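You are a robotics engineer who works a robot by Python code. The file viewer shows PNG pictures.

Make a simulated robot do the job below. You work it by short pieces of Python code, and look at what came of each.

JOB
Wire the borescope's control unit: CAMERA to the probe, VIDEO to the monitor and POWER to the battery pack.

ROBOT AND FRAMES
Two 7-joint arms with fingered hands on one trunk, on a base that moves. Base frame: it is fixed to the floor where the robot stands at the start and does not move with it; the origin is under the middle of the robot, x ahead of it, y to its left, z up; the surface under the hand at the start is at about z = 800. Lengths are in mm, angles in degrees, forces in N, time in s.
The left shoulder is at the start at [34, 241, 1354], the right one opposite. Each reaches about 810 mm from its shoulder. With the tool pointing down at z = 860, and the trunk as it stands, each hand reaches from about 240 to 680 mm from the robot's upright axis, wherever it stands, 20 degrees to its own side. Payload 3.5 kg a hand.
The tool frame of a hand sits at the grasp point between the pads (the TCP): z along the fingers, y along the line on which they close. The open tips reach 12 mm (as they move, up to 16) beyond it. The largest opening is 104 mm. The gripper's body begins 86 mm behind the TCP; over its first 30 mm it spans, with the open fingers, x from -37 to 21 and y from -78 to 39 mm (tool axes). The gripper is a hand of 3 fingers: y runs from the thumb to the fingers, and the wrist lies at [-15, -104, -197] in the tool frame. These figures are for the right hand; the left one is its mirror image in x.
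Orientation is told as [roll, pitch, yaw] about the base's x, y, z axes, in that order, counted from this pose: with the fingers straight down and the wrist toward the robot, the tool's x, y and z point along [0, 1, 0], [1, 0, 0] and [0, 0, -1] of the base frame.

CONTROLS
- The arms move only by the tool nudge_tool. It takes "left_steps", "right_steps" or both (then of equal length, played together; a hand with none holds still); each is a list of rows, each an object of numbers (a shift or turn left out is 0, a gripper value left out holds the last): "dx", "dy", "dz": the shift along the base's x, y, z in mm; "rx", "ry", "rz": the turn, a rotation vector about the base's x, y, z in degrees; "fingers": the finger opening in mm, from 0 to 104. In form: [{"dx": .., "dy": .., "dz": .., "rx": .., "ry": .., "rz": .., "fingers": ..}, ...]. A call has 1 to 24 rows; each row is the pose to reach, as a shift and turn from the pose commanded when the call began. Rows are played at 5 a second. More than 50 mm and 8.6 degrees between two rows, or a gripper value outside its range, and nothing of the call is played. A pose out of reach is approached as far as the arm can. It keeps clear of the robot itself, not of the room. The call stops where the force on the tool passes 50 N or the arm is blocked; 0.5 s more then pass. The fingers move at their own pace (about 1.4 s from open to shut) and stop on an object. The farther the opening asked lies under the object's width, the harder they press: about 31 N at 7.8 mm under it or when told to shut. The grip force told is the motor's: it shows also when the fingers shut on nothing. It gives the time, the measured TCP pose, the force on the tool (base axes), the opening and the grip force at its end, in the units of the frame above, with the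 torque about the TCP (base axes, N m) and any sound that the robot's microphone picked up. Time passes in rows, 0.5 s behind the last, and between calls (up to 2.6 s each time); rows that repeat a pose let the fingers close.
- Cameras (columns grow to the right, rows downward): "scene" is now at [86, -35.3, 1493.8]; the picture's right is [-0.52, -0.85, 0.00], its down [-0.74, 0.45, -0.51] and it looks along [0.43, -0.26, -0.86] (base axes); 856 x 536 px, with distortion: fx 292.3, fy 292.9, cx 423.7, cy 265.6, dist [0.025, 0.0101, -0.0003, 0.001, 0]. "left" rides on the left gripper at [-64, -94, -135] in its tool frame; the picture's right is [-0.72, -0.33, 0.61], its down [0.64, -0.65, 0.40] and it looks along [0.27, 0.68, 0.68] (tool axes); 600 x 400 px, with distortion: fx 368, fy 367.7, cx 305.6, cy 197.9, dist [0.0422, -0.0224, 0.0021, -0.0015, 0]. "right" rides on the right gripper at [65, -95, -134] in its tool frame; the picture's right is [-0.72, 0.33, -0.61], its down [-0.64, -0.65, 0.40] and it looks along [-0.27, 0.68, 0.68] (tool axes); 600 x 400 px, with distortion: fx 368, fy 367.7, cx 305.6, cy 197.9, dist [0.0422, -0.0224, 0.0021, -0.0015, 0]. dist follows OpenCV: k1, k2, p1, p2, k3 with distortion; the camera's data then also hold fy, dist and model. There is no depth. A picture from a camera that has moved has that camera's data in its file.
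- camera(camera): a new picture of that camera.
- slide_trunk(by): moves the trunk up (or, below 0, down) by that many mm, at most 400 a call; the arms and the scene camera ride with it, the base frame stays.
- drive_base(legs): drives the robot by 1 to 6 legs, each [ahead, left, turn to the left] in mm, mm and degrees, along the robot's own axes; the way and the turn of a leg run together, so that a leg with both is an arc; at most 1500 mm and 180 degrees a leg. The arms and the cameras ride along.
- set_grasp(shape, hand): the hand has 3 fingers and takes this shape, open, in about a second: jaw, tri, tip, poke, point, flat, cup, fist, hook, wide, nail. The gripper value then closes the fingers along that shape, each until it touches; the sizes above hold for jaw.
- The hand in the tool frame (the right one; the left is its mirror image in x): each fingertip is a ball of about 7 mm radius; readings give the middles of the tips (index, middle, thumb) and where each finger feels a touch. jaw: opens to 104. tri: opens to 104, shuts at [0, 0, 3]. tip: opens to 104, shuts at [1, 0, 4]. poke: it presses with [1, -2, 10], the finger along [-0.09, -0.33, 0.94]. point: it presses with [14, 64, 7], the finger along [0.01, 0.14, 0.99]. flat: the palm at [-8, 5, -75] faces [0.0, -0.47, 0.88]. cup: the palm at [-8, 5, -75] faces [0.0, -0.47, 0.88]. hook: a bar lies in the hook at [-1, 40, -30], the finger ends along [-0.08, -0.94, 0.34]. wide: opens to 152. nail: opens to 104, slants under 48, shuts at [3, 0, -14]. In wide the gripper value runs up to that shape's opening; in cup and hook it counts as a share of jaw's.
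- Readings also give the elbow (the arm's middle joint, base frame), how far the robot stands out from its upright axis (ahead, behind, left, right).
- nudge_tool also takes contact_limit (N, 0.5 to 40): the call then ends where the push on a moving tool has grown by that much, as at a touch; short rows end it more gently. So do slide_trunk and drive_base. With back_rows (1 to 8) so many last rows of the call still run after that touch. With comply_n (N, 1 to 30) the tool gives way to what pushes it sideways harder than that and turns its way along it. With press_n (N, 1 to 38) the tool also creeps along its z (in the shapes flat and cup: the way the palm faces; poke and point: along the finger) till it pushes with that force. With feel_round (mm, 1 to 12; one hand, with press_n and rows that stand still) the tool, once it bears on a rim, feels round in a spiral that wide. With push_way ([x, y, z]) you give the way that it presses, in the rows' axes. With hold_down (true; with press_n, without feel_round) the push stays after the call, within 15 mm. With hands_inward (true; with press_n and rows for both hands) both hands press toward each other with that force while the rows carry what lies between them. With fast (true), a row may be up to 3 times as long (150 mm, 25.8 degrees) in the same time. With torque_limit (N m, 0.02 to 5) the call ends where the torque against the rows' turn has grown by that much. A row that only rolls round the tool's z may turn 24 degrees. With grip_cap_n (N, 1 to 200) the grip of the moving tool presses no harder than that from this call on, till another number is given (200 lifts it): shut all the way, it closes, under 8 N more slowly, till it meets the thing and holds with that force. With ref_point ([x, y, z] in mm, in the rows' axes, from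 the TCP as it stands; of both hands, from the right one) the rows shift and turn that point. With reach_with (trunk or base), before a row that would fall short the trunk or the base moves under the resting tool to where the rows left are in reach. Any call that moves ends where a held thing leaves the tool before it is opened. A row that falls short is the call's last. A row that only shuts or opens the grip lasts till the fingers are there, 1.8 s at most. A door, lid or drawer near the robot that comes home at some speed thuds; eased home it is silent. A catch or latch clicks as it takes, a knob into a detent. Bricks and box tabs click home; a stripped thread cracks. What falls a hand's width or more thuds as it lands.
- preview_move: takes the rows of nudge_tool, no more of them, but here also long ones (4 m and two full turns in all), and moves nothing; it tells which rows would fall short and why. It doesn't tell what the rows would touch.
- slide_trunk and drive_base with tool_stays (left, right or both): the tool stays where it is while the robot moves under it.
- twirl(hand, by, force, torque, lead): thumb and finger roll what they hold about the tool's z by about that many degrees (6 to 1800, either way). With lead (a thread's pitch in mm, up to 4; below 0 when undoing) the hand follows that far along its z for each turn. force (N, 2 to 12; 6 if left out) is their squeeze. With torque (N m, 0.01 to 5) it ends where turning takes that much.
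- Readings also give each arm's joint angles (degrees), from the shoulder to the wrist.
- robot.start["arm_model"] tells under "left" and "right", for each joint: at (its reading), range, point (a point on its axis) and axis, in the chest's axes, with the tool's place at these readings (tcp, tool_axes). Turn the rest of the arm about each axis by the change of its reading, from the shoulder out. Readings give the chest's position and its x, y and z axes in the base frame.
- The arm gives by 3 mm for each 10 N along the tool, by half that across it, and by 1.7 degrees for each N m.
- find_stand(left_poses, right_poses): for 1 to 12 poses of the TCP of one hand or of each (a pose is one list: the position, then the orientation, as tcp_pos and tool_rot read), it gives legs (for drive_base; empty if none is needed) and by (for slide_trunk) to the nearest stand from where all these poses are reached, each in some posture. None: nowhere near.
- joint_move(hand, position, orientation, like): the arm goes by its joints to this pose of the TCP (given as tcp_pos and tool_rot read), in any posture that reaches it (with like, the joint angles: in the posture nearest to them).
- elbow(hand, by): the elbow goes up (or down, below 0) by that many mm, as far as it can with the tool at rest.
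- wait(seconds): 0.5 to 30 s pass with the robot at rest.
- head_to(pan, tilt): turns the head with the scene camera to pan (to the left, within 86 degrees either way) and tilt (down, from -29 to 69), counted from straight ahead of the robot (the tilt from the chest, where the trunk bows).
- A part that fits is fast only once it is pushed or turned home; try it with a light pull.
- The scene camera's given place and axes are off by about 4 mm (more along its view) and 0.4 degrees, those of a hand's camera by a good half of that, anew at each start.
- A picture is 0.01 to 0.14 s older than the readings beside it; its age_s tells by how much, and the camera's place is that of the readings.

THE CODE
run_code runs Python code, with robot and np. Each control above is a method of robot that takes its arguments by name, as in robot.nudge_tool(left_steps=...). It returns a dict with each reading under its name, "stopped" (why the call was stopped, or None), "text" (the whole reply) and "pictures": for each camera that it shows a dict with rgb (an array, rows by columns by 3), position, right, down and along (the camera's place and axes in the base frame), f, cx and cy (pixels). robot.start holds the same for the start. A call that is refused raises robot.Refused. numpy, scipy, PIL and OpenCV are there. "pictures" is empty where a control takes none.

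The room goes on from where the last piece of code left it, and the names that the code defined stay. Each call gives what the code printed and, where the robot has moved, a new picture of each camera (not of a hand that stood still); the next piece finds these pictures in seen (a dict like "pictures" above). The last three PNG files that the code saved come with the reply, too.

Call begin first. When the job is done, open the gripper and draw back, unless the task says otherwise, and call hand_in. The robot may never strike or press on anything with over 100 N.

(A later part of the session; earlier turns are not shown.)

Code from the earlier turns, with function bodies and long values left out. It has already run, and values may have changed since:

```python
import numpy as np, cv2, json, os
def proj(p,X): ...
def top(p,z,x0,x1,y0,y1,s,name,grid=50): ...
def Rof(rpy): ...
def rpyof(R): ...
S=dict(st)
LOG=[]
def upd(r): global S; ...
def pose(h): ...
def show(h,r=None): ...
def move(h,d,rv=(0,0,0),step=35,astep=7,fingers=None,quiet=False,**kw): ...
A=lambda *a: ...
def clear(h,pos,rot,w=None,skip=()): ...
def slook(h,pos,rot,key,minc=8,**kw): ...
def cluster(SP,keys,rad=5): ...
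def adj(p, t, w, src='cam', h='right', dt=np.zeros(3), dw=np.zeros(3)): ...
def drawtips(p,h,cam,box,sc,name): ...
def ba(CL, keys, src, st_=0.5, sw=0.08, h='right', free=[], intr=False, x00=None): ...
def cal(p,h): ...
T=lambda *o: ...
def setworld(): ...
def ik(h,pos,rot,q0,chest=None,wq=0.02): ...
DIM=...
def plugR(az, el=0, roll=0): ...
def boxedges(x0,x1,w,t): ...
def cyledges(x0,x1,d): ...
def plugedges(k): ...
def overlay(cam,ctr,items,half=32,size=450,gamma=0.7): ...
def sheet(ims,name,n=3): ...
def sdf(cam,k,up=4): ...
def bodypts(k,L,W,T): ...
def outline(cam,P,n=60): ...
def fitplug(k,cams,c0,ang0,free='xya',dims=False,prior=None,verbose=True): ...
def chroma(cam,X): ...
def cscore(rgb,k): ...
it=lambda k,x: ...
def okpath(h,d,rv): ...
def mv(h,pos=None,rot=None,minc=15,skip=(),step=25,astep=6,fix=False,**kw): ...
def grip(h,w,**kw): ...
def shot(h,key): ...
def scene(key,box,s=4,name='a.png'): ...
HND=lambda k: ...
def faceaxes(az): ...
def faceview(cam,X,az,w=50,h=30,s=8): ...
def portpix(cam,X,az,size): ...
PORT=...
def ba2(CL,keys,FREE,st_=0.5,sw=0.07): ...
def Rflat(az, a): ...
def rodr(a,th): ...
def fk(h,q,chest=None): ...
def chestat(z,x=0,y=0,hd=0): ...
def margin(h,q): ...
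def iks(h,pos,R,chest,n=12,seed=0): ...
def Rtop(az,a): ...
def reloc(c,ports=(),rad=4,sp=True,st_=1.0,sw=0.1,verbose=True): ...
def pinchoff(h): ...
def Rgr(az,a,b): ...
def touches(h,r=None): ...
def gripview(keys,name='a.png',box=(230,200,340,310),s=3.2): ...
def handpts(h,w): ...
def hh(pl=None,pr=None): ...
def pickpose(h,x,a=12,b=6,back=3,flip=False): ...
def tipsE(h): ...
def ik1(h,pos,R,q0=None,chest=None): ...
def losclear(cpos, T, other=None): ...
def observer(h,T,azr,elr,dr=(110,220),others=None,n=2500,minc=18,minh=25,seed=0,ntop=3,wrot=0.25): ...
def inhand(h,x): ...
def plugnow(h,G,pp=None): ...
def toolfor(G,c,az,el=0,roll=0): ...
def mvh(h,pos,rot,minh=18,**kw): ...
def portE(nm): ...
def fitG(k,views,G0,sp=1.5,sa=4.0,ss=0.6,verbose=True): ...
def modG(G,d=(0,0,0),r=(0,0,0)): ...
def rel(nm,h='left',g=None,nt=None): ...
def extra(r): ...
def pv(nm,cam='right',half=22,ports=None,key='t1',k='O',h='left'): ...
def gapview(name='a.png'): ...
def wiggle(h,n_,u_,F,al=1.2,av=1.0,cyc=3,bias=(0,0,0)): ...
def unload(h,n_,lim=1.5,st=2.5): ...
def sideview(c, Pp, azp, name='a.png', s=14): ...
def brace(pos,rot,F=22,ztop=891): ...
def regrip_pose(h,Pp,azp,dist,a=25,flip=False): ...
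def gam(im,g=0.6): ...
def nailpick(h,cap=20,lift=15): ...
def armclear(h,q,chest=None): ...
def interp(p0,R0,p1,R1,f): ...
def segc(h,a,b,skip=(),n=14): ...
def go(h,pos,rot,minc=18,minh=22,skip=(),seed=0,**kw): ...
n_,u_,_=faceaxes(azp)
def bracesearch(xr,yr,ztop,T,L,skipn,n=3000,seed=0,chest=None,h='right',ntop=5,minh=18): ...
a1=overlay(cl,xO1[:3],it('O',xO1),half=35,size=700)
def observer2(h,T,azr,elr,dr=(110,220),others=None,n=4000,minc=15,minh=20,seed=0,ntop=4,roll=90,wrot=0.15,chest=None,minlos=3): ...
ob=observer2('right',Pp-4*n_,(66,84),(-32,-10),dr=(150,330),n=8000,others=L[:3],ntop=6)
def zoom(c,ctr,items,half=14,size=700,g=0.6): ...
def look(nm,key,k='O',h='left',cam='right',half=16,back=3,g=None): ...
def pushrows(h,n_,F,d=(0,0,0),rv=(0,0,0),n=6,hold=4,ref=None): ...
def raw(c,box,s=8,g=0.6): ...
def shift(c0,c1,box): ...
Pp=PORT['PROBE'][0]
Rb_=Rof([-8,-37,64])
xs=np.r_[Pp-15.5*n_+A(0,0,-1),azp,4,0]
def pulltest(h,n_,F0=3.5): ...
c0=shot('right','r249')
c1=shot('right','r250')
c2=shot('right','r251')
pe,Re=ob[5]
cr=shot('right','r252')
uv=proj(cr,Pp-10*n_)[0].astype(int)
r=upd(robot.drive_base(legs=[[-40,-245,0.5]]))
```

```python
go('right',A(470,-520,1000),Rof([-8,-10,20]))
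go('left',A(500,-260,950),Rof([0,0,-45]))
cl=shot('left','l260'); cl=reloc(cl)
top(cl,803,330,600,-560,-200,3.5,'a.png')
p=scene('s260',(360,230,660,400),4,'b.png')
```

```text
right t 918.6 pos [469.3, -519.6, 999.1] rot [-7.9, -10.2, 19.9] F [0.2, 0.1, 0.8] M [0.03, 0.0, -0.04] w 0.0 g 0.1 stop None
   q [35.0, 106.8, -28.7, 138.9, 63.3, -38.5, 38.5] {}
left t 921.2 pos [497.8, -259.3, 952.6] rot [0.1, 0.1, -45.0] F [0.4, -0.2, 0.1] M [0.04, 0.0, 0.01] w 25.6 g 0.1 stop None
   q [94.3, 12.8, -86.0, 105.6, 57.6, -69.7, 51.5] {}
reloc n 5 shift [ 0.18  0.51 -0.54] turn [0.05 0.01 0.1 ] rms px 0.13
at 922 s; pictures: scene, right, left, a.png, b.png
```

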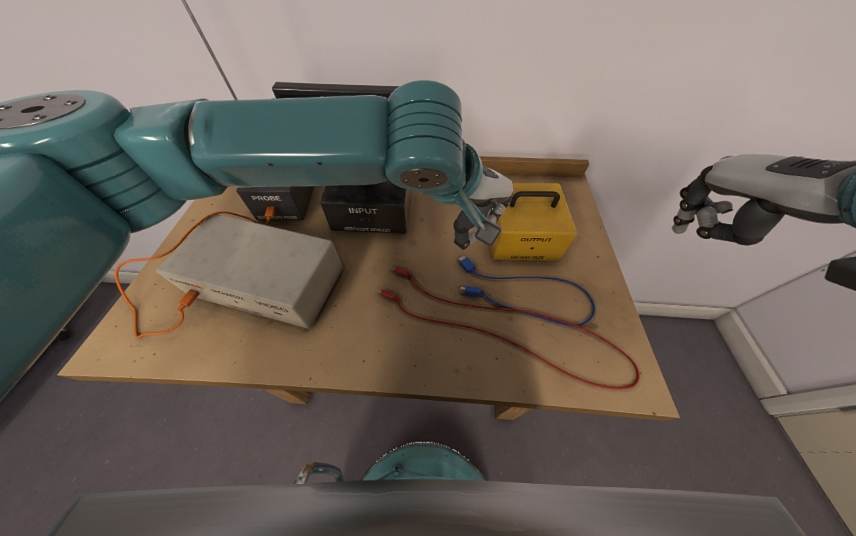

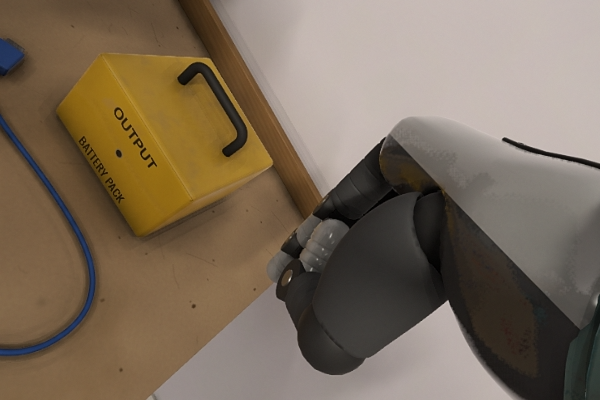

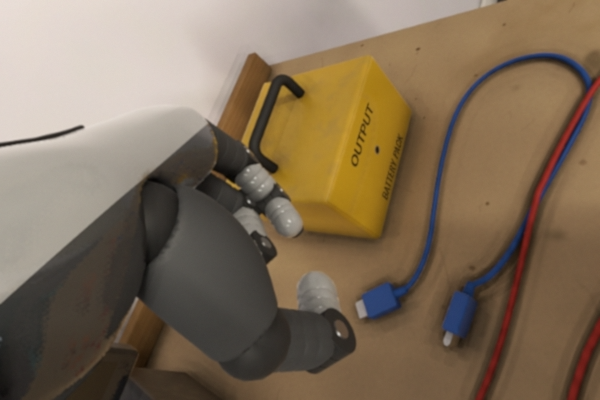

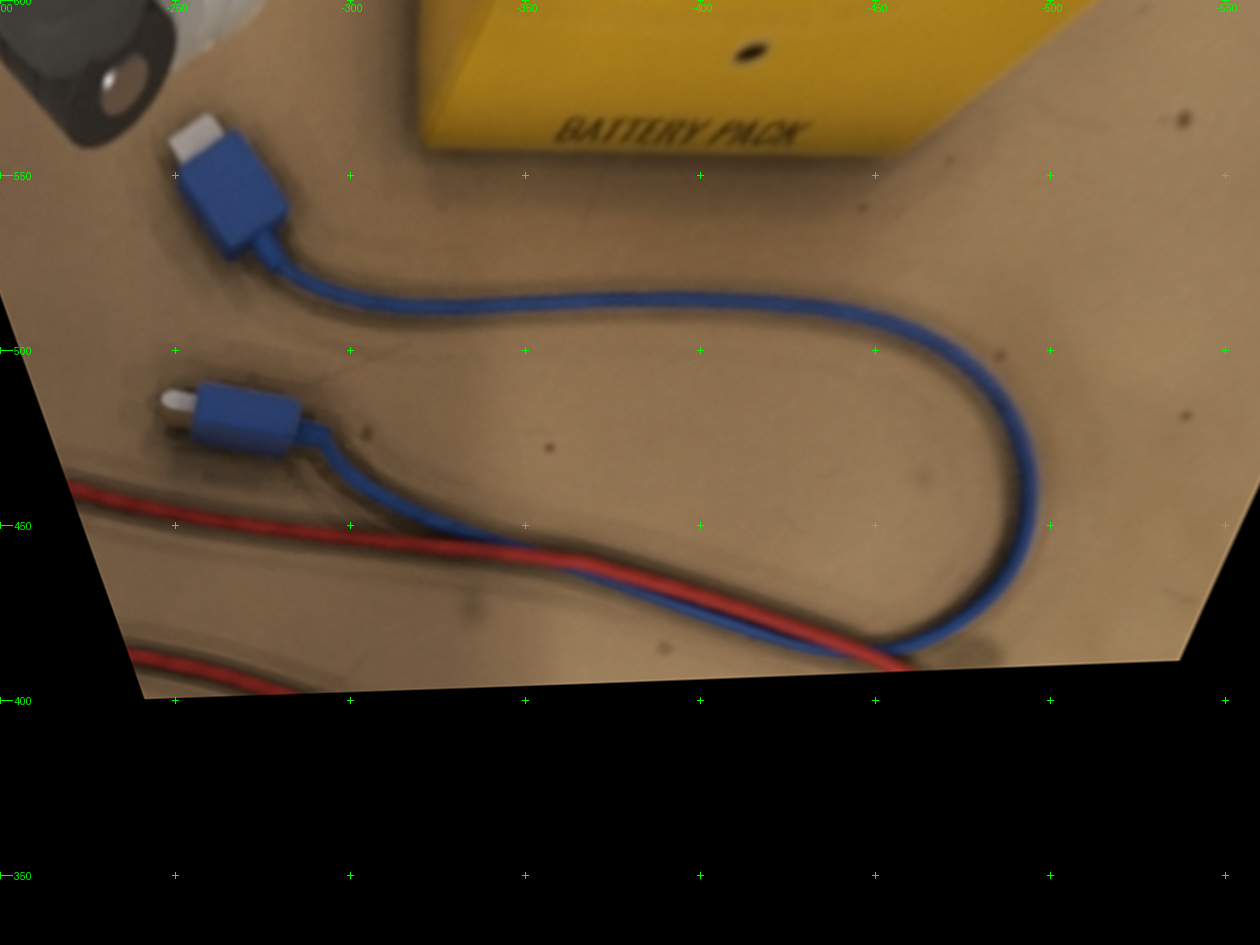

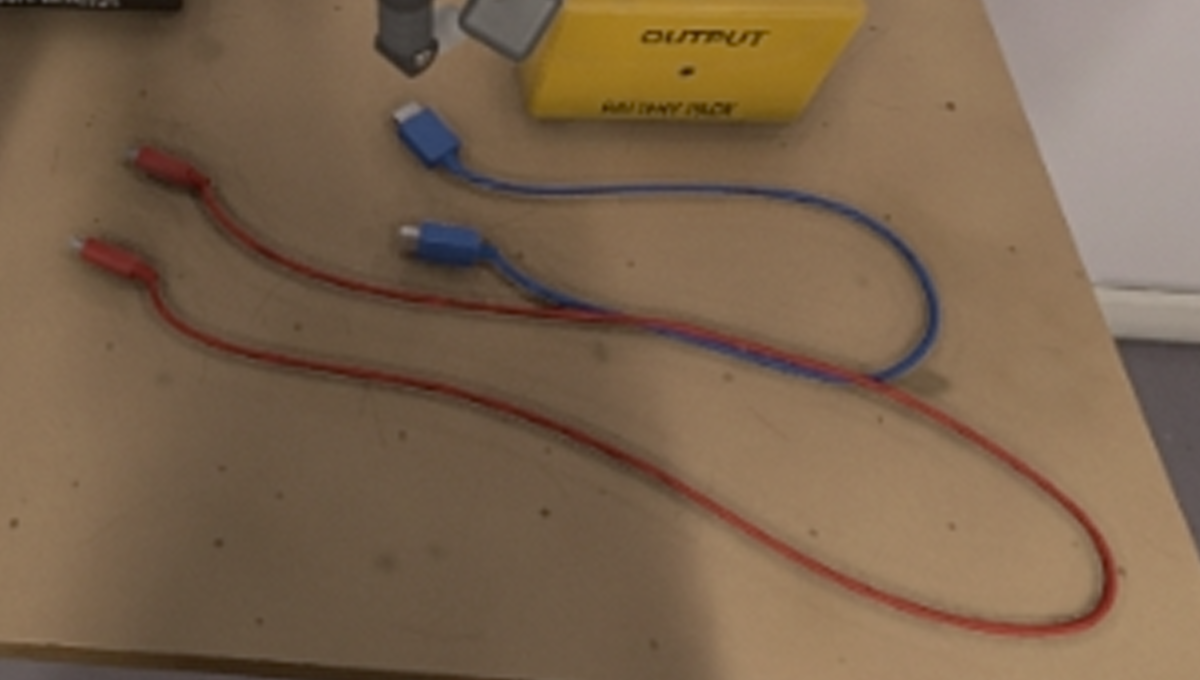

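```python
x=fitplug('B',[cl],A(541,-264,806),[37,0,0]); xd=fitplug('B',[cl],x[:3],x[3:6],dims=True)
x1=fitplug('B',[cl],A(478,-270,810.5),[84,0,90],free='xyar')
sheet([overlay(cl,x[:3],it('B',x),half=30,size=600),overlay(cl,x1[:3],it('B',x1),half=30,size=600)],'a.png',2)
xB2=x.copy(); t,R=pickpose('left',xB2,14,6,5); print(t,rpyof(R),clear('left',t,R,31)); q,e=ik1('left',t,R); print(q,e,armclear('left',q))
Pi,azi,_=PORT['INPUT']; ni,ui,_=faceaxes(azi); Gt=(R.T@(x[:3]-t),R.T@plugR(*x[3:6]))
for g in (5,-7):
    tt,RR=toolfor(Gt,Pi-(21.5+g)*ni,azi); q,e=ik1('left',tt,RR); print(tt,rpyof(RR),clear('left',tt,RR,14),q,e,armclear('left',q))
```

```text
B c [ 542.23 -265.93  806.  ] az,el,roll [34.45  0.    0.  ] dims [28. 20. 11.] med|r| 0.38
B c [ 542.13 -265.92  806.48] az,el,roll [34.41  0.    0.  ] dims [27.13 20.27 11.97] med|r| 0.16
B c [ 477.32 -268.43  810.5 ] az,el,roll [79.76  0.   91.03] dims [28. 20. 11.] med|r| 0.19
[ 543.74 -266.28  794.41] [ 14.07  -5.82 -57.01] {'table': -2.9, 'cu': 153.5, 'mon': 129.2, 'screen': 162.7, 'probe': 310.1, 'rod': 357.8, 'bat': 7.5}
[ 73.89  10.13 -93.29  91.04  27.92 -52.92  36.72] 0.00066956995666044 65.5
[604.64 -53.27 833.91] [ 14.07  -5.82 -92.96] {'table': 37.4, 'cu': 27.9, 'mon': 15.8, 'screen': 72.8, 'probe': 97.3, 'rod': 94.7, 'bat': 228.6} [ 79.03  39.36 -83.99  80.81 109.21 -46.67 -71.27] 2.723928051835825e-05 39.9
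[616.64 -53.58 833.91] [ 14.07  -5.82 -92.96] {'table': 37.4, 'cu': 27.9, 'mon': 3.8, 'screen': 60.8, 'probe': 91.0, 'rod': 84.1, 'bat': 228.7} [ 80.13  37.42 -84.89  76.73 111.75 -47.32 -73.96] 3.3101107257755575e-05 39.0
at 922 s; pictures: a.png
```

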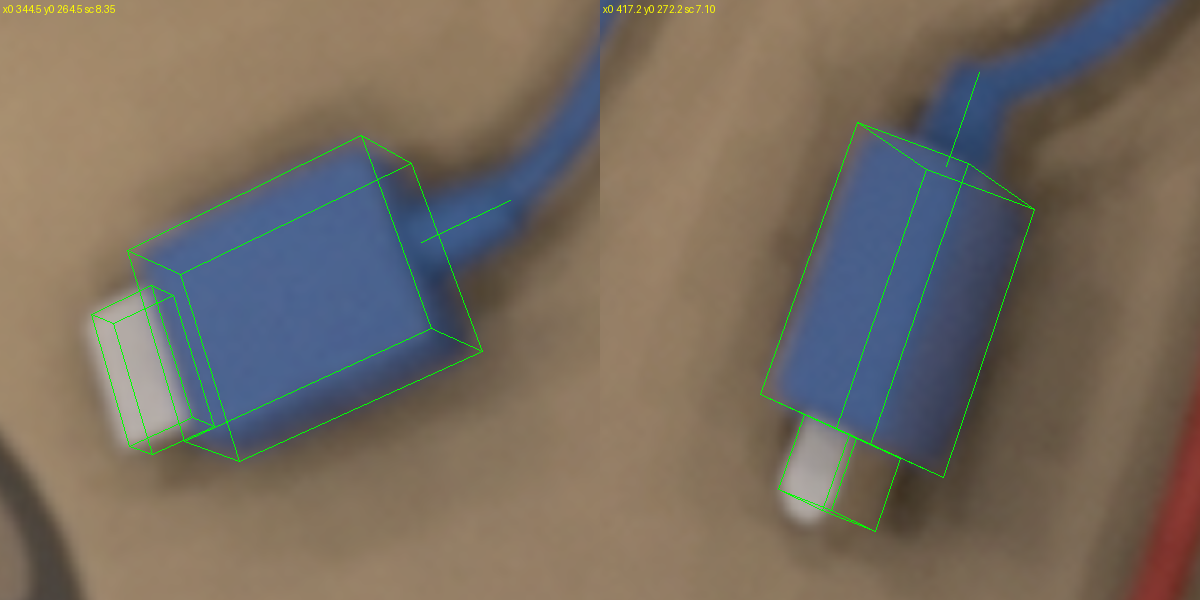

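```python
DIM['B'].update(L=27,W=20,T=11.5,nl=9)
xB2[2]=806.3
grip('left',30)
t,R=pickpose('left',xB2,14,7,4.5); print(t,clear('left',t,R))
mvh('left',t+A(-6,14,120),R,minc=12)
mvh('left',t+A(-5,12,22),R,skip=('table',),minc=10,step=15)
mvh('left',t+A(0,0,22),R,skip=('table',),minc=5,step=5,contact_limit=3)
cl=shot('left','l261'); cl=reloc(cl); p,Rn=pose('left'); print('pinch',p+Rn@pinchoff('left'),'target',t+R@pinchoff('left'))
sheet([overlay(cl,xB2[:3],it('B',xB2),half=40,size=700)],'a.png',1)
```

```text
left t 922.5 pos [497.7, -259.5, 952.5] rot [0.1, 0.0, -45.0] F [0.1, 0.6, 0.1] M [-0.01, 0.01, -0.02] w 30.0 g 0.0 stop None
   tips [[-2.0, 22.0, -13.5], [8.7, -4.1, -47.5], [-1.6, -23.2, -15.0]] None
[ 544.09 -267.49  794.28] {'table': -3.4, 'cu': 151.3, 'mon': 129.1, 'screen': 163.1, 'probe': 308.8, 'rod': 357.1, 'bat': 7.6}
left t 923.7 pos [539.9, -254.0, 911.4] rot [13.9, -6.5, -57.5] F [0.1, -0.5, 0.0] M [-0.02, -0.02, -0.02] w 30.0 g 0.1 stop None
   q [92.1, 14.6, -93.6, 104.0, 43.2, -58.6, 40.7] {'bat': 27.3}
left t 925.5 pos [539.9, -256.0, 816.2] rot [14.0, -7.2, -56.9] F [-0.4, -0.2, 0.2] M [0.03, 0.02, 0.0] w 30.0 g 0.0 stop None
   q [81.0, 13.1, -98.8, 97.2, 29.0, -52.1, 44.3] {'bat': 20.1}
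left t 926.9 pos [543.3, -264.4, 817.3] rot [14.2, -6.7, -57.2] F [-0.1, 1.5, 1.1] M [-0.04, 0.02, -0.01] w 29.3 g 0.1 stop stopped in row 3 (left hand): the force on the tool changed by as much as was asked; the commanded pose now lies on the row's line, as far along as the tool got
   q [81.2, 11.2, -98.6, 95.1, 30.0, -52.1, 43.4] {'bat': 7.6}
reloc n 2 shift [-0.57  0.21  0.26] turn [0.   0.   0.03] rms px 0.05
pinch [ 537.64 -265.25  830.52] target [ 538.52 -268.48  807.5 ]
at 927 s; pictures: scene, left, a.png
```

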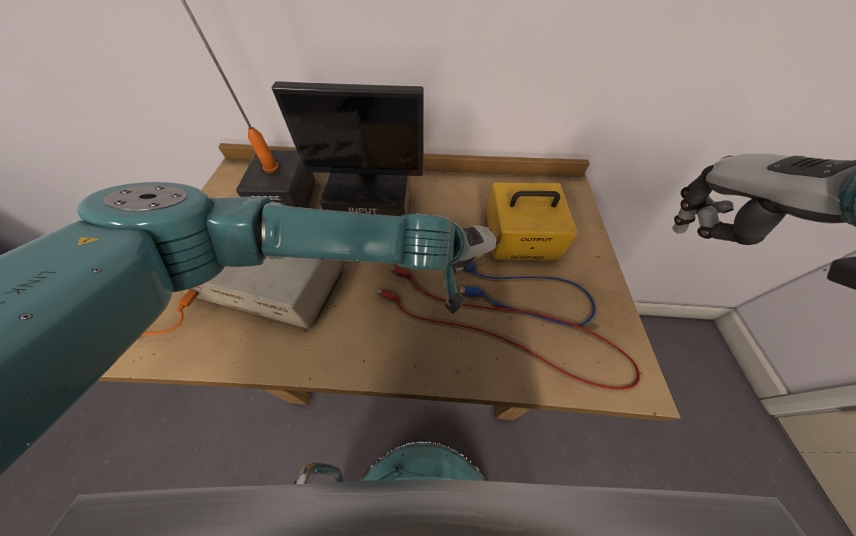

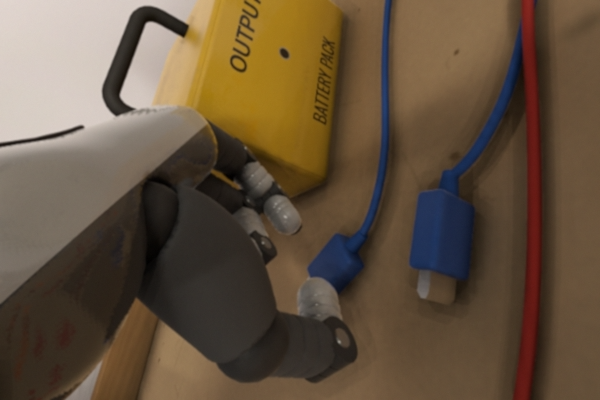

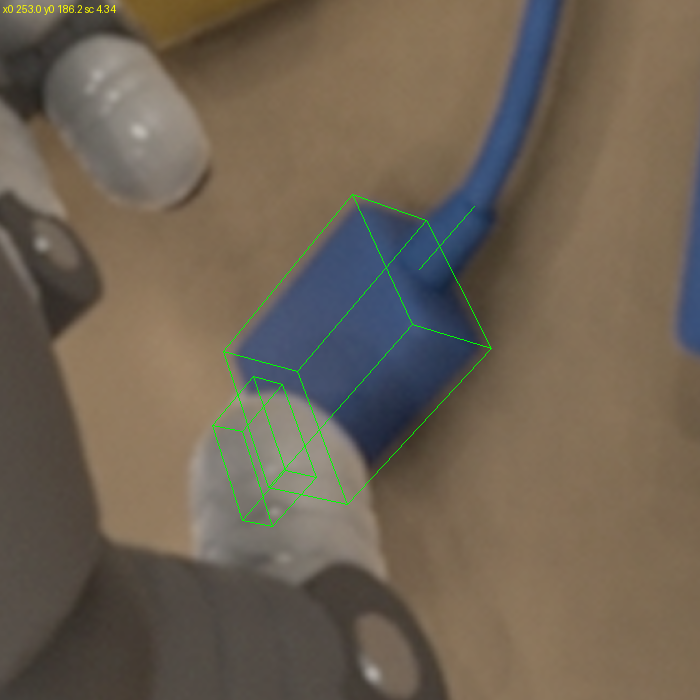

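```python
print(S['left_touch'])
move('left',[0,6,0],step=3,quiet=True)
xa=xB2.copy(); xa[3]+=12; t,R=pickpose('left',xa,14,7,4.5); t=t+1.2*plugR(xa[3])[:,1]+A(0,0,0); print(t,clear('left',t,R))
mvh('left',t+A(0,0,22),R,skip=('table','bat'),step=3,astep=2,contact_limit=3)
cl=shot('left','l262'); cl=reloc(cl); p,Rn=pose('left'); print('pinch',p+Rn@pinchoff('left'),'target',t+R@pinchoff('left'),S['left_touch'],clear('left',p,Rn))
for f in (0,2):
    tp=p+Rn@np.array(S['left_fingertips'][f]); print(plugR(xB2[3]).T@(tp-xB2[:3]))
```

```text
[[-6.8, 57.5, -41.0], None, None]
[ 543.5  -266.24  794.28] {'table': -3.4, 'cu': 173.7, 'mon': 136.9, 'screen': 163.9, 'probe': 334.8, 'rod': 383.8, 'bat': 5.7}
left t 929.8 pos [543.5, -266.7, 815.8] rot [14.1, -6.7, -45.5] F [-0.1, 0.3, 0.9] M [-0.01, 0.01, -0.01] w 30.1 g 0.2 stop None
   q [78.2, 7.7, -96.1, 94.2, 24.6, -63.5, 52.9] {}
reloc n 1 shift [-0.27  0.11 -0.26] turn [ 0.01  0.01 -0.  ] rms px 0.02
pinch [ 538.08 -269.    828.93] target [ 538.26 -268.36  807.5 ] [[-6.8, 57.5, -41.0], None, None] {'table': 18.0, 'cu': 182.7, 'mon': 141.2, 'screen': 164.2, 'probe': 339.8, 'rod': 383.5, 'bat': 5.1}
[ -1.24 -22.38  24.5 ]
[-9.08 22.01 20.76]
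at 930 s; pictures: scene, left
```

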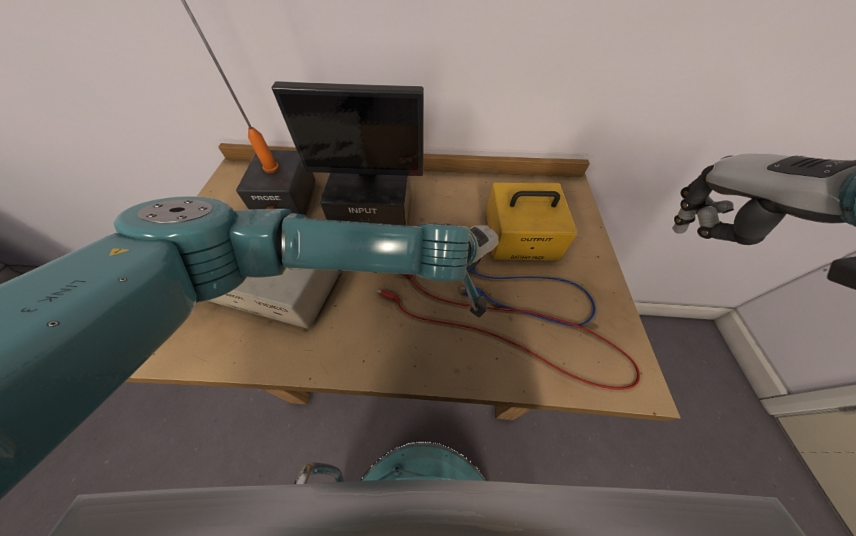

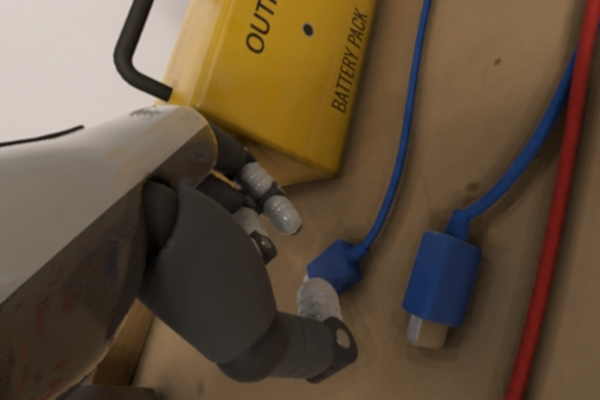

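```python
print(LOG[-1].get('left_touch'))
_hp0=handpts
def handpts(h,w):
    X,r=_hp0(h,w)
    if S[h+'_shape']=='nail':
        m=-1 if h=='left' else 1
        X=np.vstack([X,[7*m,34+w/2,-41],[6*m,27+w/2,-26],[10*m,32+w*.3,-68],[-12*m,38,-41]]); r=np.r_[r,9.5,9,10.5,9.5]
    return X,r
_upd0=upd
def upd(r):
    for h in ('left','right'):
        if h+'_fingertips' in r and h+'_touch' not in r: S[h+'_touch']=None
    return _upd0(r)
print(clear('left',*pose('left')))
pg=nailpick('left',cap=24,lift=12)
move('left',[-4,14,14],step=5)
xg=xB2.copy(); xg[3]+=12
G=(pg[1].T@(xg[:3]-pg[0]),pg[1].T@plugR(*xg[3:6])); print(G[0])
cl=shot('left','l263'); xn=plugnow('left',G); print(xn)
sheet([overlay(cl,xn[:3],it('B',xn),half=35,size=700)],'a.png',1)
```

```text
None
{'table': 18.0, 'cu': 182.7, 'mon': 141.2, 'screen': 163.8, 'probe': 339.8, 'rod': 383.5, 'bat': -0.4}
left t 932.8 pos [543.5, -266.3, 796.2] rot [14.0, -6.7, -45.5] F [0.2, -0.6, 1.2] M [-0.04, 0.02, -0.01] w 30.2 g 0.0 stop stopped in row 10 (left hand): the force on the tool changed by as much as was asked; the commanded pose now lies on the row's line, as far along as the tool got
[None, None, [-7.2, -25.7, -8.3]] [None, None, array([ 518.7, -253.9,  799.5])]
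left t 934.6 pos [543.2, -266.0, 795.9] rot [14.0, -6.8, -45.7] F [1.2, 1.4, 4.0] M [0.03, 0.03, -0.04] w 16.1 g 4.9 stop None
   tips [[-2.6, 14.7, -12.7], [9.5, -5.2, -56.0], [-3.0, -17.5, -15.9]] [[-0.5, 10.3, -10.6], None, [-6.4, -12.0, -10.9]]
[array([ 547.3, -274.6,  807.2]), None, array([ 527.8, -262.9,  803.4])]
left t 935.5 pos [543.0, -266.3, 796.0] rot [13.9, -6.6, -45.6] F [-0.9, 0.7, 3.9] M [0.04, 0.05, -0.01] w 14.0 g 23.9 stop None
   tips [[-2.9, 13.9, -13.0], [8.6, -2.8, -58.5], [-1.3, -16.4, -14.9]] [[0.9, 9.7, -8.9], None, [0.9, -12.2, -8.6]]
[array([ 548.1, -273.3,  805.9]), None, array([ 533. , -257.8,  803.1])]
left t 936.3 pos [544.7, -266.1, 807.6] rot [14.0, -6.6, -45.6] F [0.3, 0.2, -1.0] M [0.0, -0.01, -0.02] w 13.9 g 10.5 stop None
[[-2.9, 13.9, -13.0], [9.8, -2.1, -59.6], [-4.3, -16.5, -13.7]] [[-0.3, 10.3, -10.9], None, [-1.6, -11.0, -10.9]]
left t 939.9 pos [541.1, -252.0, 821.7] rot [14.2, -6.7, -45.6] F [-0.2, -0.1, -0.7] M [0.0, 0.0, 0.0] w 13.9 g 10.4 stop None
[  2.2    0.39 -10.09]
[ 540.39 -251.54  832.     46.47    0.19   -0.11]
at 941 s; pictures: scene, left, a.png
```

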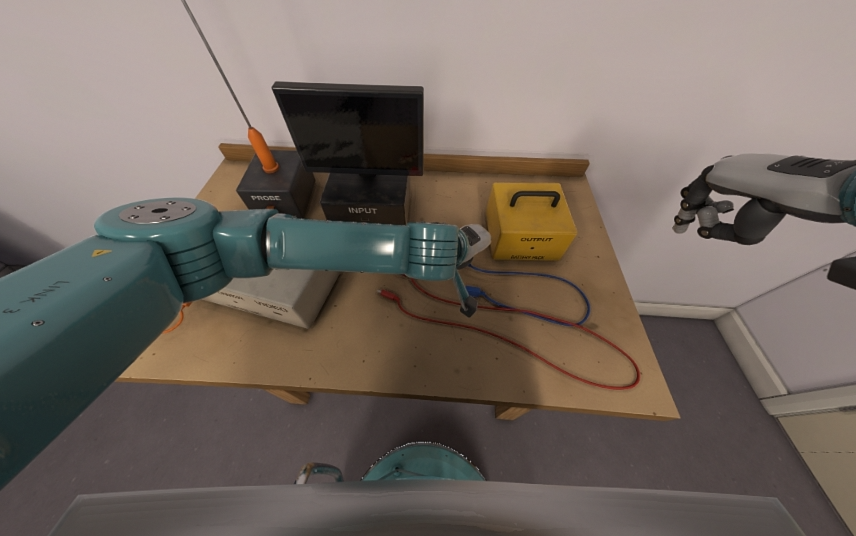

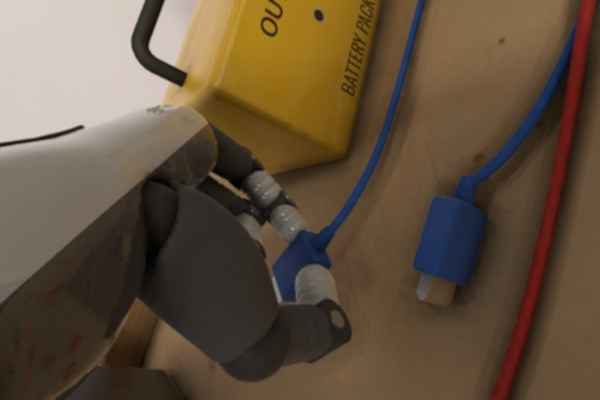

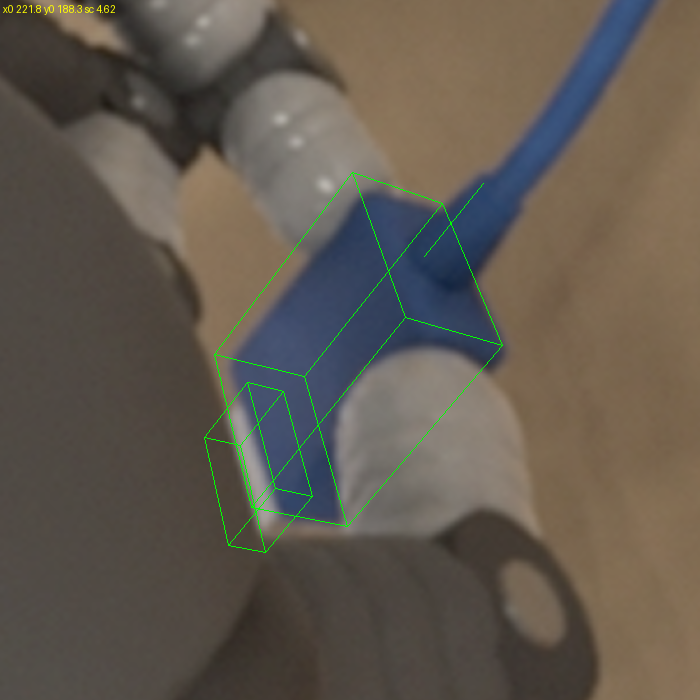

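```python
for r_ in LOG[-6:]: print([l for l in r_['text'].split('\n') if not any(l.startswith(k) for k in ('left_','right_','chest','trunk','robot','stands','head','left joints','right joints'))])
r=grip('left',0,grip_cap_n=24); print(r['text'][:500])
r=upd(robot.wait(seconds=1.5)); show('left'); print(r['left_touch'])
```

```text
['t: 934.6', 'stops so far: 1']
['t: 935.5', 'stops so far: 1']
['t: 936.3', 'stops so far: 1']
['t: 938.4', 'stops so far: 1']
['t: 939.9', 'stops so far: 1']
['t: 940.5', 'stops so far: 1']
left t 941.0 pos [541.1, -252.0, 821.7] rot [14.2, -6.7, -45.6] F [-0.5, 0.2, -0.5] M [0.04, 0.01, 0.01] w 13.9 g 11.0 stop None
   tips [[-2.9, 13.9, -13.0], [9.8, -2.1, -59.6], [-3.2, -17.0, -14.3]] [[-0.5, 9.5, -10.2], None, [-1.1, -11.6, -11.3]]
t: 941.0
left_tcp_pos: [541.1, -252.0, 821.7]
left_tool_rot: [14.2, -6.7, -45.6]
left_wrist_force: [-0.5, 0.2, -0.5]
left_mean force: [-0.19, 0.1, -0.11]
left_moment: [0.04, 0.01, 0.01]
left_width: 13.9
left_gripper_force: 11.0
left_shape: nail
left_fingertips: [[-2.9, 13.9, -13.0], [9.8, -2.1, -59.6], [-3.2, -17.0, -14.3]]
left_touch: [[-0.5, 9.5, -10.2], -, [-1.1, -11.6, -11.3]]
left_joint angles: [77.9, 10.6, -95.0, 97.9, 24.4, -64.6, 52.1]
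left_elbow: [396.6, 90.4, 1039.7]
right_tcp_pos: [46
left t 942.5 pos [541.1, -252.0, 821.7] rot [14.1, -6.7, -45.6] F [0.5, -0.8, -0.4] M [0.01, -0.01, -0.01] w 13.9 g 10.7 stop None
[[-1.2, 10.6, -9.6], None, [-1.7, -11.4, -10.8]]
at 943 s; pictures: scene
```

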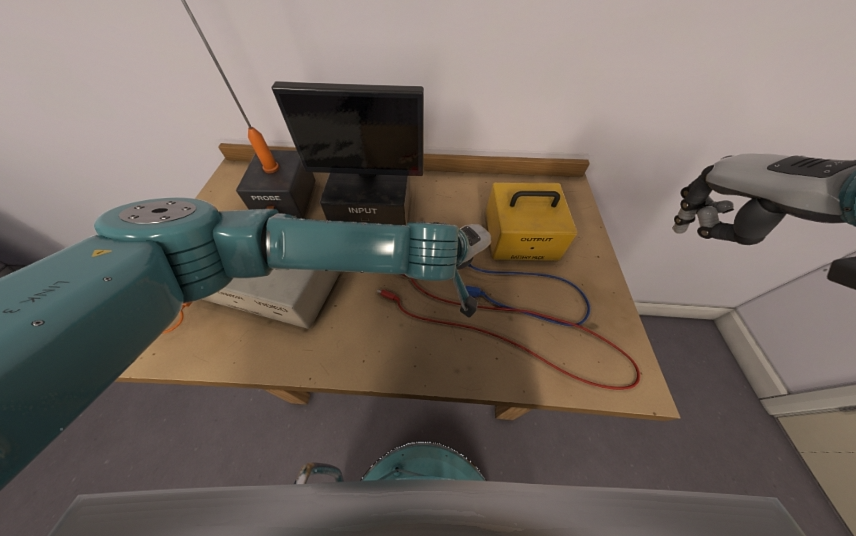

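```python
G=(A(2.2,-0.9,-9.8),G[1])
for c_,a_ in [((555,-205,850),25),((585,-120,845),3)]:
    tt,RR=toolfor(G,A(*c_),a_); mvh('left',tt,RR,step=12,astep=4,minc=12)
print(S['left_touch'])
cl=shot('left','l264'); xn=plugnow('left',G); print(xn)
sheet([overlay(cl,xn[:3],it('B',xn),half=35,size=600)],'a.png',1)
```

```text
left t 944.1 pos [555.6, -206.7, 841.2] rot [14.2, -6.7, -66.9] F [-0.1, 0.1, 0.7] M [0.04, 0.0, -0.01] w 13.9 g 11.1 stop None
   q [86.9, 23.5, -99.9, 100.7, 43.2, -40.4, 26.7] {'table': 25.0, 'bat': 20.1}
left t 946.1 pos [584.7, -120.5, 833.2] rot [13.6, -6.8, -88.8] F [0.0, 0.2, -0.3] M [-0.05, 0.0, -0.02] w 14.1 g 10.9 stop None
   q [91.6, 33.7, -104.8, 88.4, 108.9, -28.7, -53.8] {'table': 38.4, 'cu': 30.2, 'mon': 32.6}
[[-1.0, 10.4, -9.6], None, [-0.4, -11.0, -11.4]]
[ 584.39 -118.94  843.27    3.21   -0.3    -0.09]
at 947 s; pictures: scene, left, a.png
```

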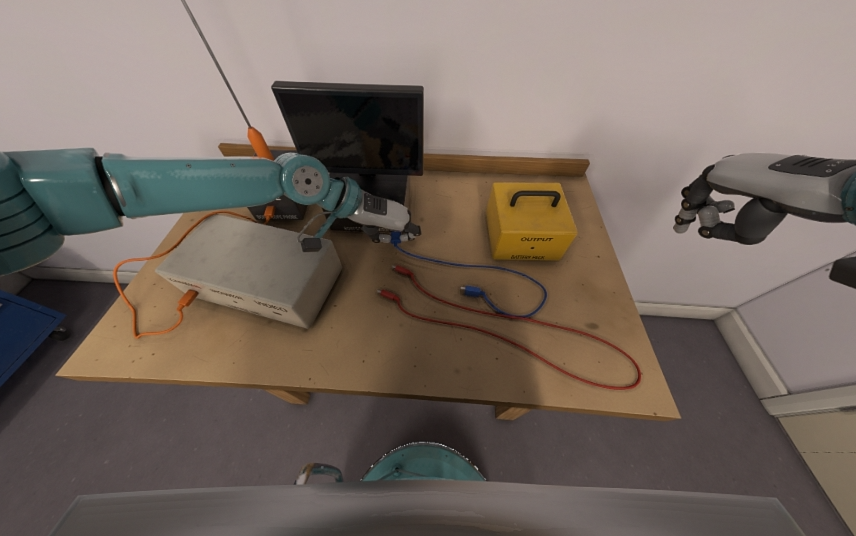

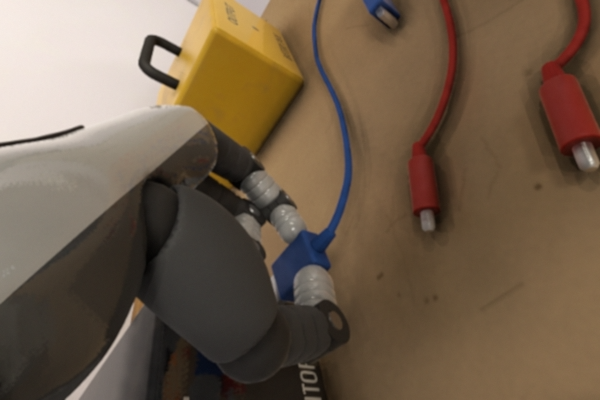

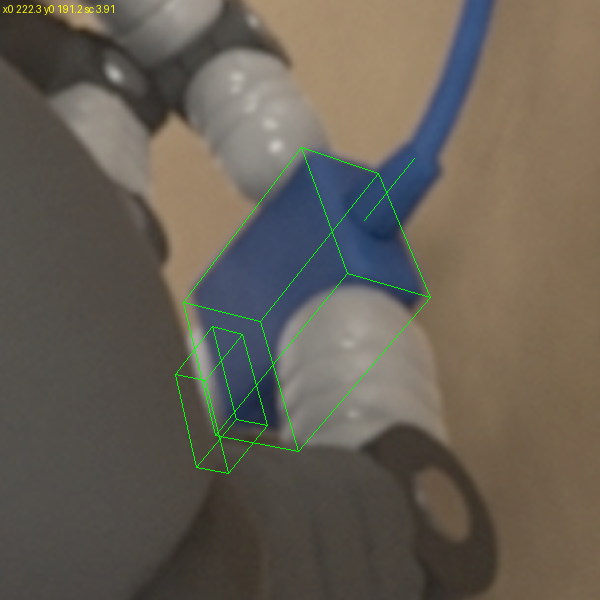

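```python
tt,RR=toolfor(G,A(590,-90,822),0); mvh('left',tt,RR,step=10,skip=('table',),minc=12)
move('left',[0,0,-22],step=2,contact_limit=3); xs=plugnow('left',G); print(xs)
grip('left',27); move('left',[0,0,4],step=2,quiet=True)
cl=shot('left','l265'); xs[2]=806.3; xs[4:]=0
a1=overlay(cl,xs[:3],it('B',xs),half=35,size=600)
move('left',[0,0,45],step=8,quiet=True); move('left',[6,0,0],step=8)
cl=reloc(shot('left','l266')); x=fitplug('B',[cl],xs[:3],xs[3:6])
sheet([a1,overlay(cl,x[:3],it('B',x),half=35,size=600)],'a.png',2)
```

```text
Traceback (most recent call last):
  File "code168", line 2, in <module>
    tt,RR=toolfor(G,A(590,-90,822),0); mvh('left',tt,RR,step=10,skip=('table',),minc=12)
                                       ~~~^^^^^^^^^^^^^^^^^^^^^^^^^^^^^^^^^^^^^^^^^^^^^^
  File "code74", line 6, in mvh
    return mv(h,pos,rot,**kw)
  File "code29", line 13, in mv
    if bad: raise RuntimeError('too near %s'%bad)
            ^^^^^^^^^^^^^^^^^^^^^^^^^^^^^^^^^^^^^
RuntimeError: too near {'cu': 5.0}
at 947 s; pictures: none, as the robot has not moved
```

```python
for y in (-120,-140,-160):
  for a_ in (0,10):
    tt,RR=toolfor(G,A(592,y,806),a_); print(y,a_,{k:v for k,v in clear('left',tt,RR,28).items() if v<40})
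```

```text
-120 0 {'table': -1.4, 'cu': -9.2, 'mon': 21.9}
-120 10 {'table': -1.4, 'cu': 7.4, 'mon': 22.6}
-140 0 {'table': -1.4, 'cu': 5.1, 'mon': 21.4}
-140 10 {'table': -1.4, 'cu': 25.5, 'mon': 22.1}
-160 0 {'table': -1.4, 'cu': 23.1, 'mon': 24.1}
-160 10 {'table': -1.4, 'cu': 39.7, 'mon': 25.8}
at 947 s; pictures: none, as the robot has not moved
```

```python
tt,RR=toolfor(G,A(592,-145,822),10); mvh('left',tt,RR,step=10,skip=('table',),minc=12)
move('left',[0,0,-22],step=2,contact_limit=3); xs=plugnow('left',G); print(xs)
grip('left',29); move('left',[0,0,4],step=2,quiet=True)
cl=shot('left','l265'); xs[2]=806.3; xs[4:]=0
a1=overlay(cl,xs[:3],it('B',xs),half=35,size=600)
move('left',[0,0,50],step=8,quiet=True); move('left',[6,0,0],step=8)
cl=reloc(shot('left','l266')); x=fitplug('B',[cl],xs[:3],xs[3:6])
sheet([a1,overlay(cl,x[:3],it('B',x),half=35,size=600)],'a.png',2)
```

```text
left t 947.9 pos [592.3, -148.4, 812.3] rot [14.0, -6.7, -82.4] F [-0.3, 0.4, 0.1] M [0.02, 0.03, 0.01] w 14.1 g 11.1 stop None
   q [94.9, 26.8, -114.4, 86.3, 99.6, -18.2, -35.5] {'cu': 27.2, 'mon': 27.2}
left t 950.5 pos [592.2, -148.6, 796.9] rot [14.1, -6.7, -82.5] F [-0.1, 0.1, 0.6] M [0.01, 0.05, 0.01] w 14.8 g 14.3 stop stopped in row 10 (left hand): the force on the tool changed by as much as was asked; the commanded pose now lies on the row's line, as far along as the tool got
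[ 591.68 -146.59  806.77    9.57    0.19   -0.11]
left t 952.0 pos [592.3, -148.4, 797.0] rot [14.1, -6.7, -82.5] F [-0.2, 0.1, 0.5] M [0.05, 0.03, -0.01] w 32.3 g 0.2 stop None
   tips [[-1.5, 21.6, -13.6], [9.1, -2.8, -47.0], [-1.8, -25.1, -15.7]] [None, None, [-7.1, -28.0, -8.6]]
left t 955.7 pos [599.1, -148.8, 851.5] rot [14.0, -6.7, -82.5] F [0.2, -0.1, -0.8] M [0.0, 0.03, -0.02] w 30.6 g 0.1 stop None
reloc n 3 shift [-0.57  0.59  0.13] turn [-0.01  0.    0.02] rms px 0.13
B c [ 593.09 -146.91  806.3 ] az,el,roll [5.34 0.   0.  ] dims [27.  20.  11.5] med|r| 0.47
at 956 s; pictures: scene, left, a.png
```

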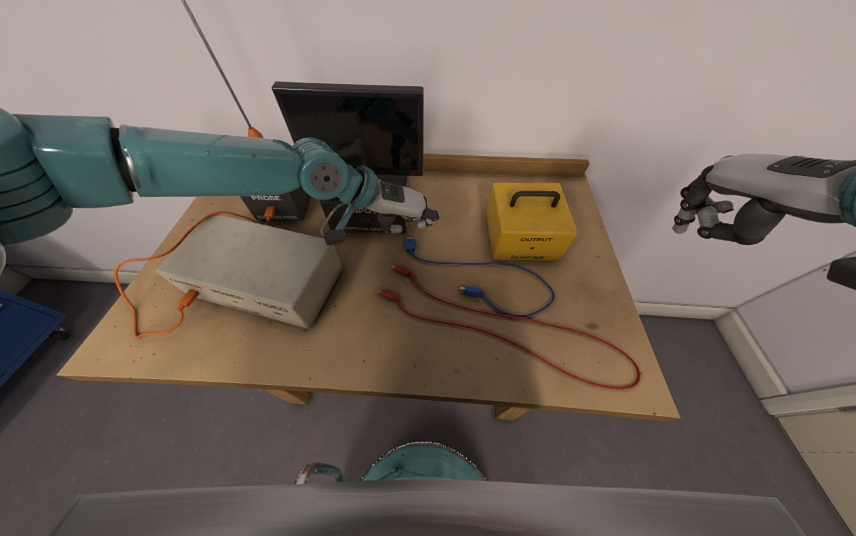

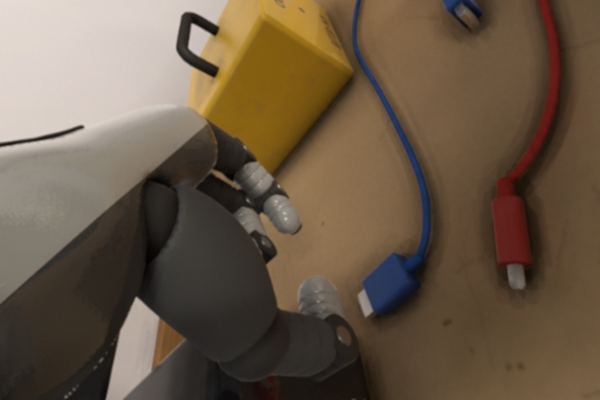

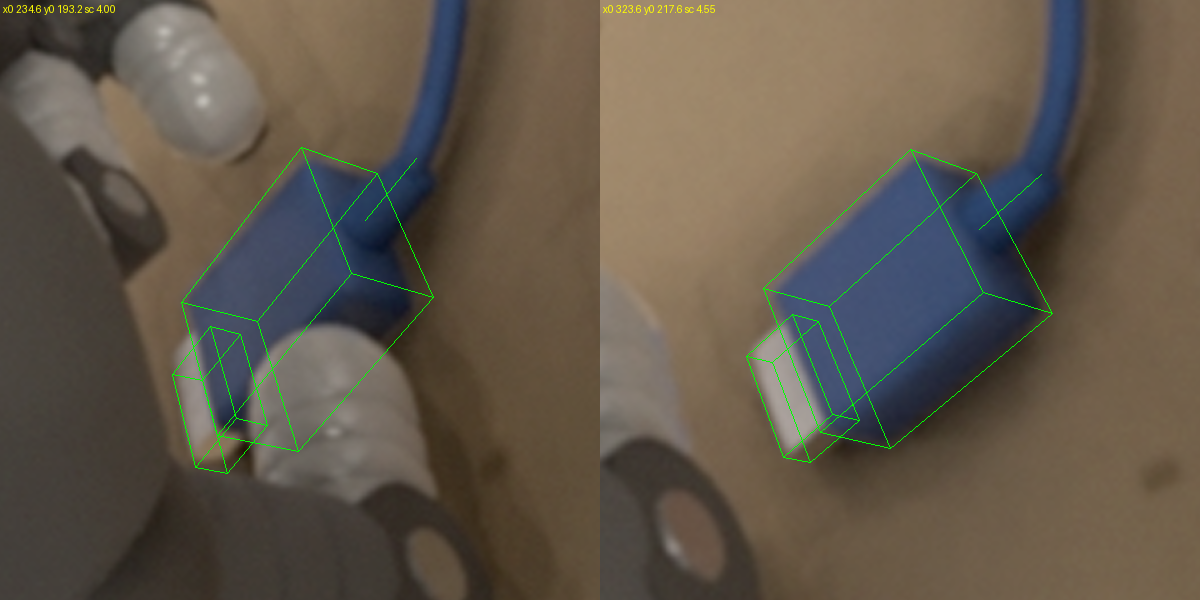

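```python
xB2=x.copy(); t,R=pickpose('left',xB2,14,6,7); print(t,clear('left',t,R))
mvh('left',t+A(0,0,22),R,skip=('table',),fix=True,step=12,minc=12)
pg=nailpick('left',cap=26,lift=25)
G=(pg[1].T@(xB2[:3]-pg[0]),pg[1].T@plugR(*xB2[3:6])); print(G[0]); show('left')
cl=shot('left','l267'); xn=plugnow('left',G); print(xn)
sheet([overlay(cl,xn[:3],it('B',xn),half=35,size=700)],'a.png',1)
```

```text
[ 591.61 -148.92  794.53] {'table': -2.8, 'cu': 24.7, 'mon': 23.1, 'screen': 90.5, 'probe': 137.5, 'rod': 176.3, 'bat': 115.1}
left t 958.4 pos [592.5, -150.1, 815.7] rot [14.2, -5.9, -86.2] F [-0.5, 0.1, -0.8] M [-0.02, -0.05, 0.01] w 30.6 g 0.1 stop None
   q [92.3, 27.0, -109.1, 84.4, 103.8, -23.9, -45.1] {'cu': 34.6, 'mon': 24.4}
left t 961.0 pos [592.4, -152.0, 795.5] rot [14.2, -5.9, -86.2] F [-0.9, 0.1, 1.3] M [0.03, 0.02, 0.01] w 29.5 g 0.0 stop stopped in row 10 (left hand): the force on the tool changed by as much as was asked; the commanded pose now lies on the row's line, as far along as the tool got
[None, None, [-6.4, -24.6, -8.6]] [None, None, array([ 582.4, -127.4,  799.7])]
left t 962.8 pos [593.1, -151.1, 796.3] rot [14.2, -5.9, -86.2] F [-0.9, 0.0, 2.4] M [0.02, -0.02, -0.02] w 16.3 g 5.1 stop None
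   tips [[-3.1, 15.4, -12.8], [9.2, -2.9, -55.9], [-1.7, -17.1, -14.7]] [[-1.7, 10.0, -13.1], None, [-0.5, -11.7, -10.2]]
[array([ 588.8, -160.1,  809.5]), None, array([ 589.3, -138.7,  804.8])]
left t 963.5 pos [592.9, -151.5, 796.8] rot [14.2, -5.9, -86.2] F [-0.1, 0.5, 4.7] M [0.02, -0.03, -0.06] w 14.5 g 26.1 stop None
   tips [[-3.1, 15.4, -12.8], [9.4, -2.4, -58.6], [-1.7, -17.1, -14.7]] [[0.7, 10.3, -9.1], None, [1.0, -10.5, -7.8]]
[array([ 592. , -160.9,  806.8]), None, array([ 591.2, -140.3,  803.5])]
left t 964.8 pos [593.8, -149.8, 819.7] rot [14.2, -5.9, -86.2] F [0.0, -0.2, -0.5] M [0.0, 0.02, -0.01] w 14.1 g 12.0 stop None
[[-2.9, 14.1, -12.8], [9.0, -2.5, -58.9], [-3.2, -16.8, -14.0]] [[-1.3, 8.4, -9.8], None, [-0.1, -11.8, -10.6]]
[ 2.91 -3.57 -9.5 ]
left t 966.8 pos [593.6, -149.9, 819.4] rot [14.2, -5.9, -86.2] F [-0.1, 0.3, -0.4] M [-0.01, 0.01, -0.05] w 14.1 g 12.2 stop None
[ 593.79 -145.31  828.9     5.34   -0.      0.  ]
at 967 s; pictures: scene, left, a.png
```

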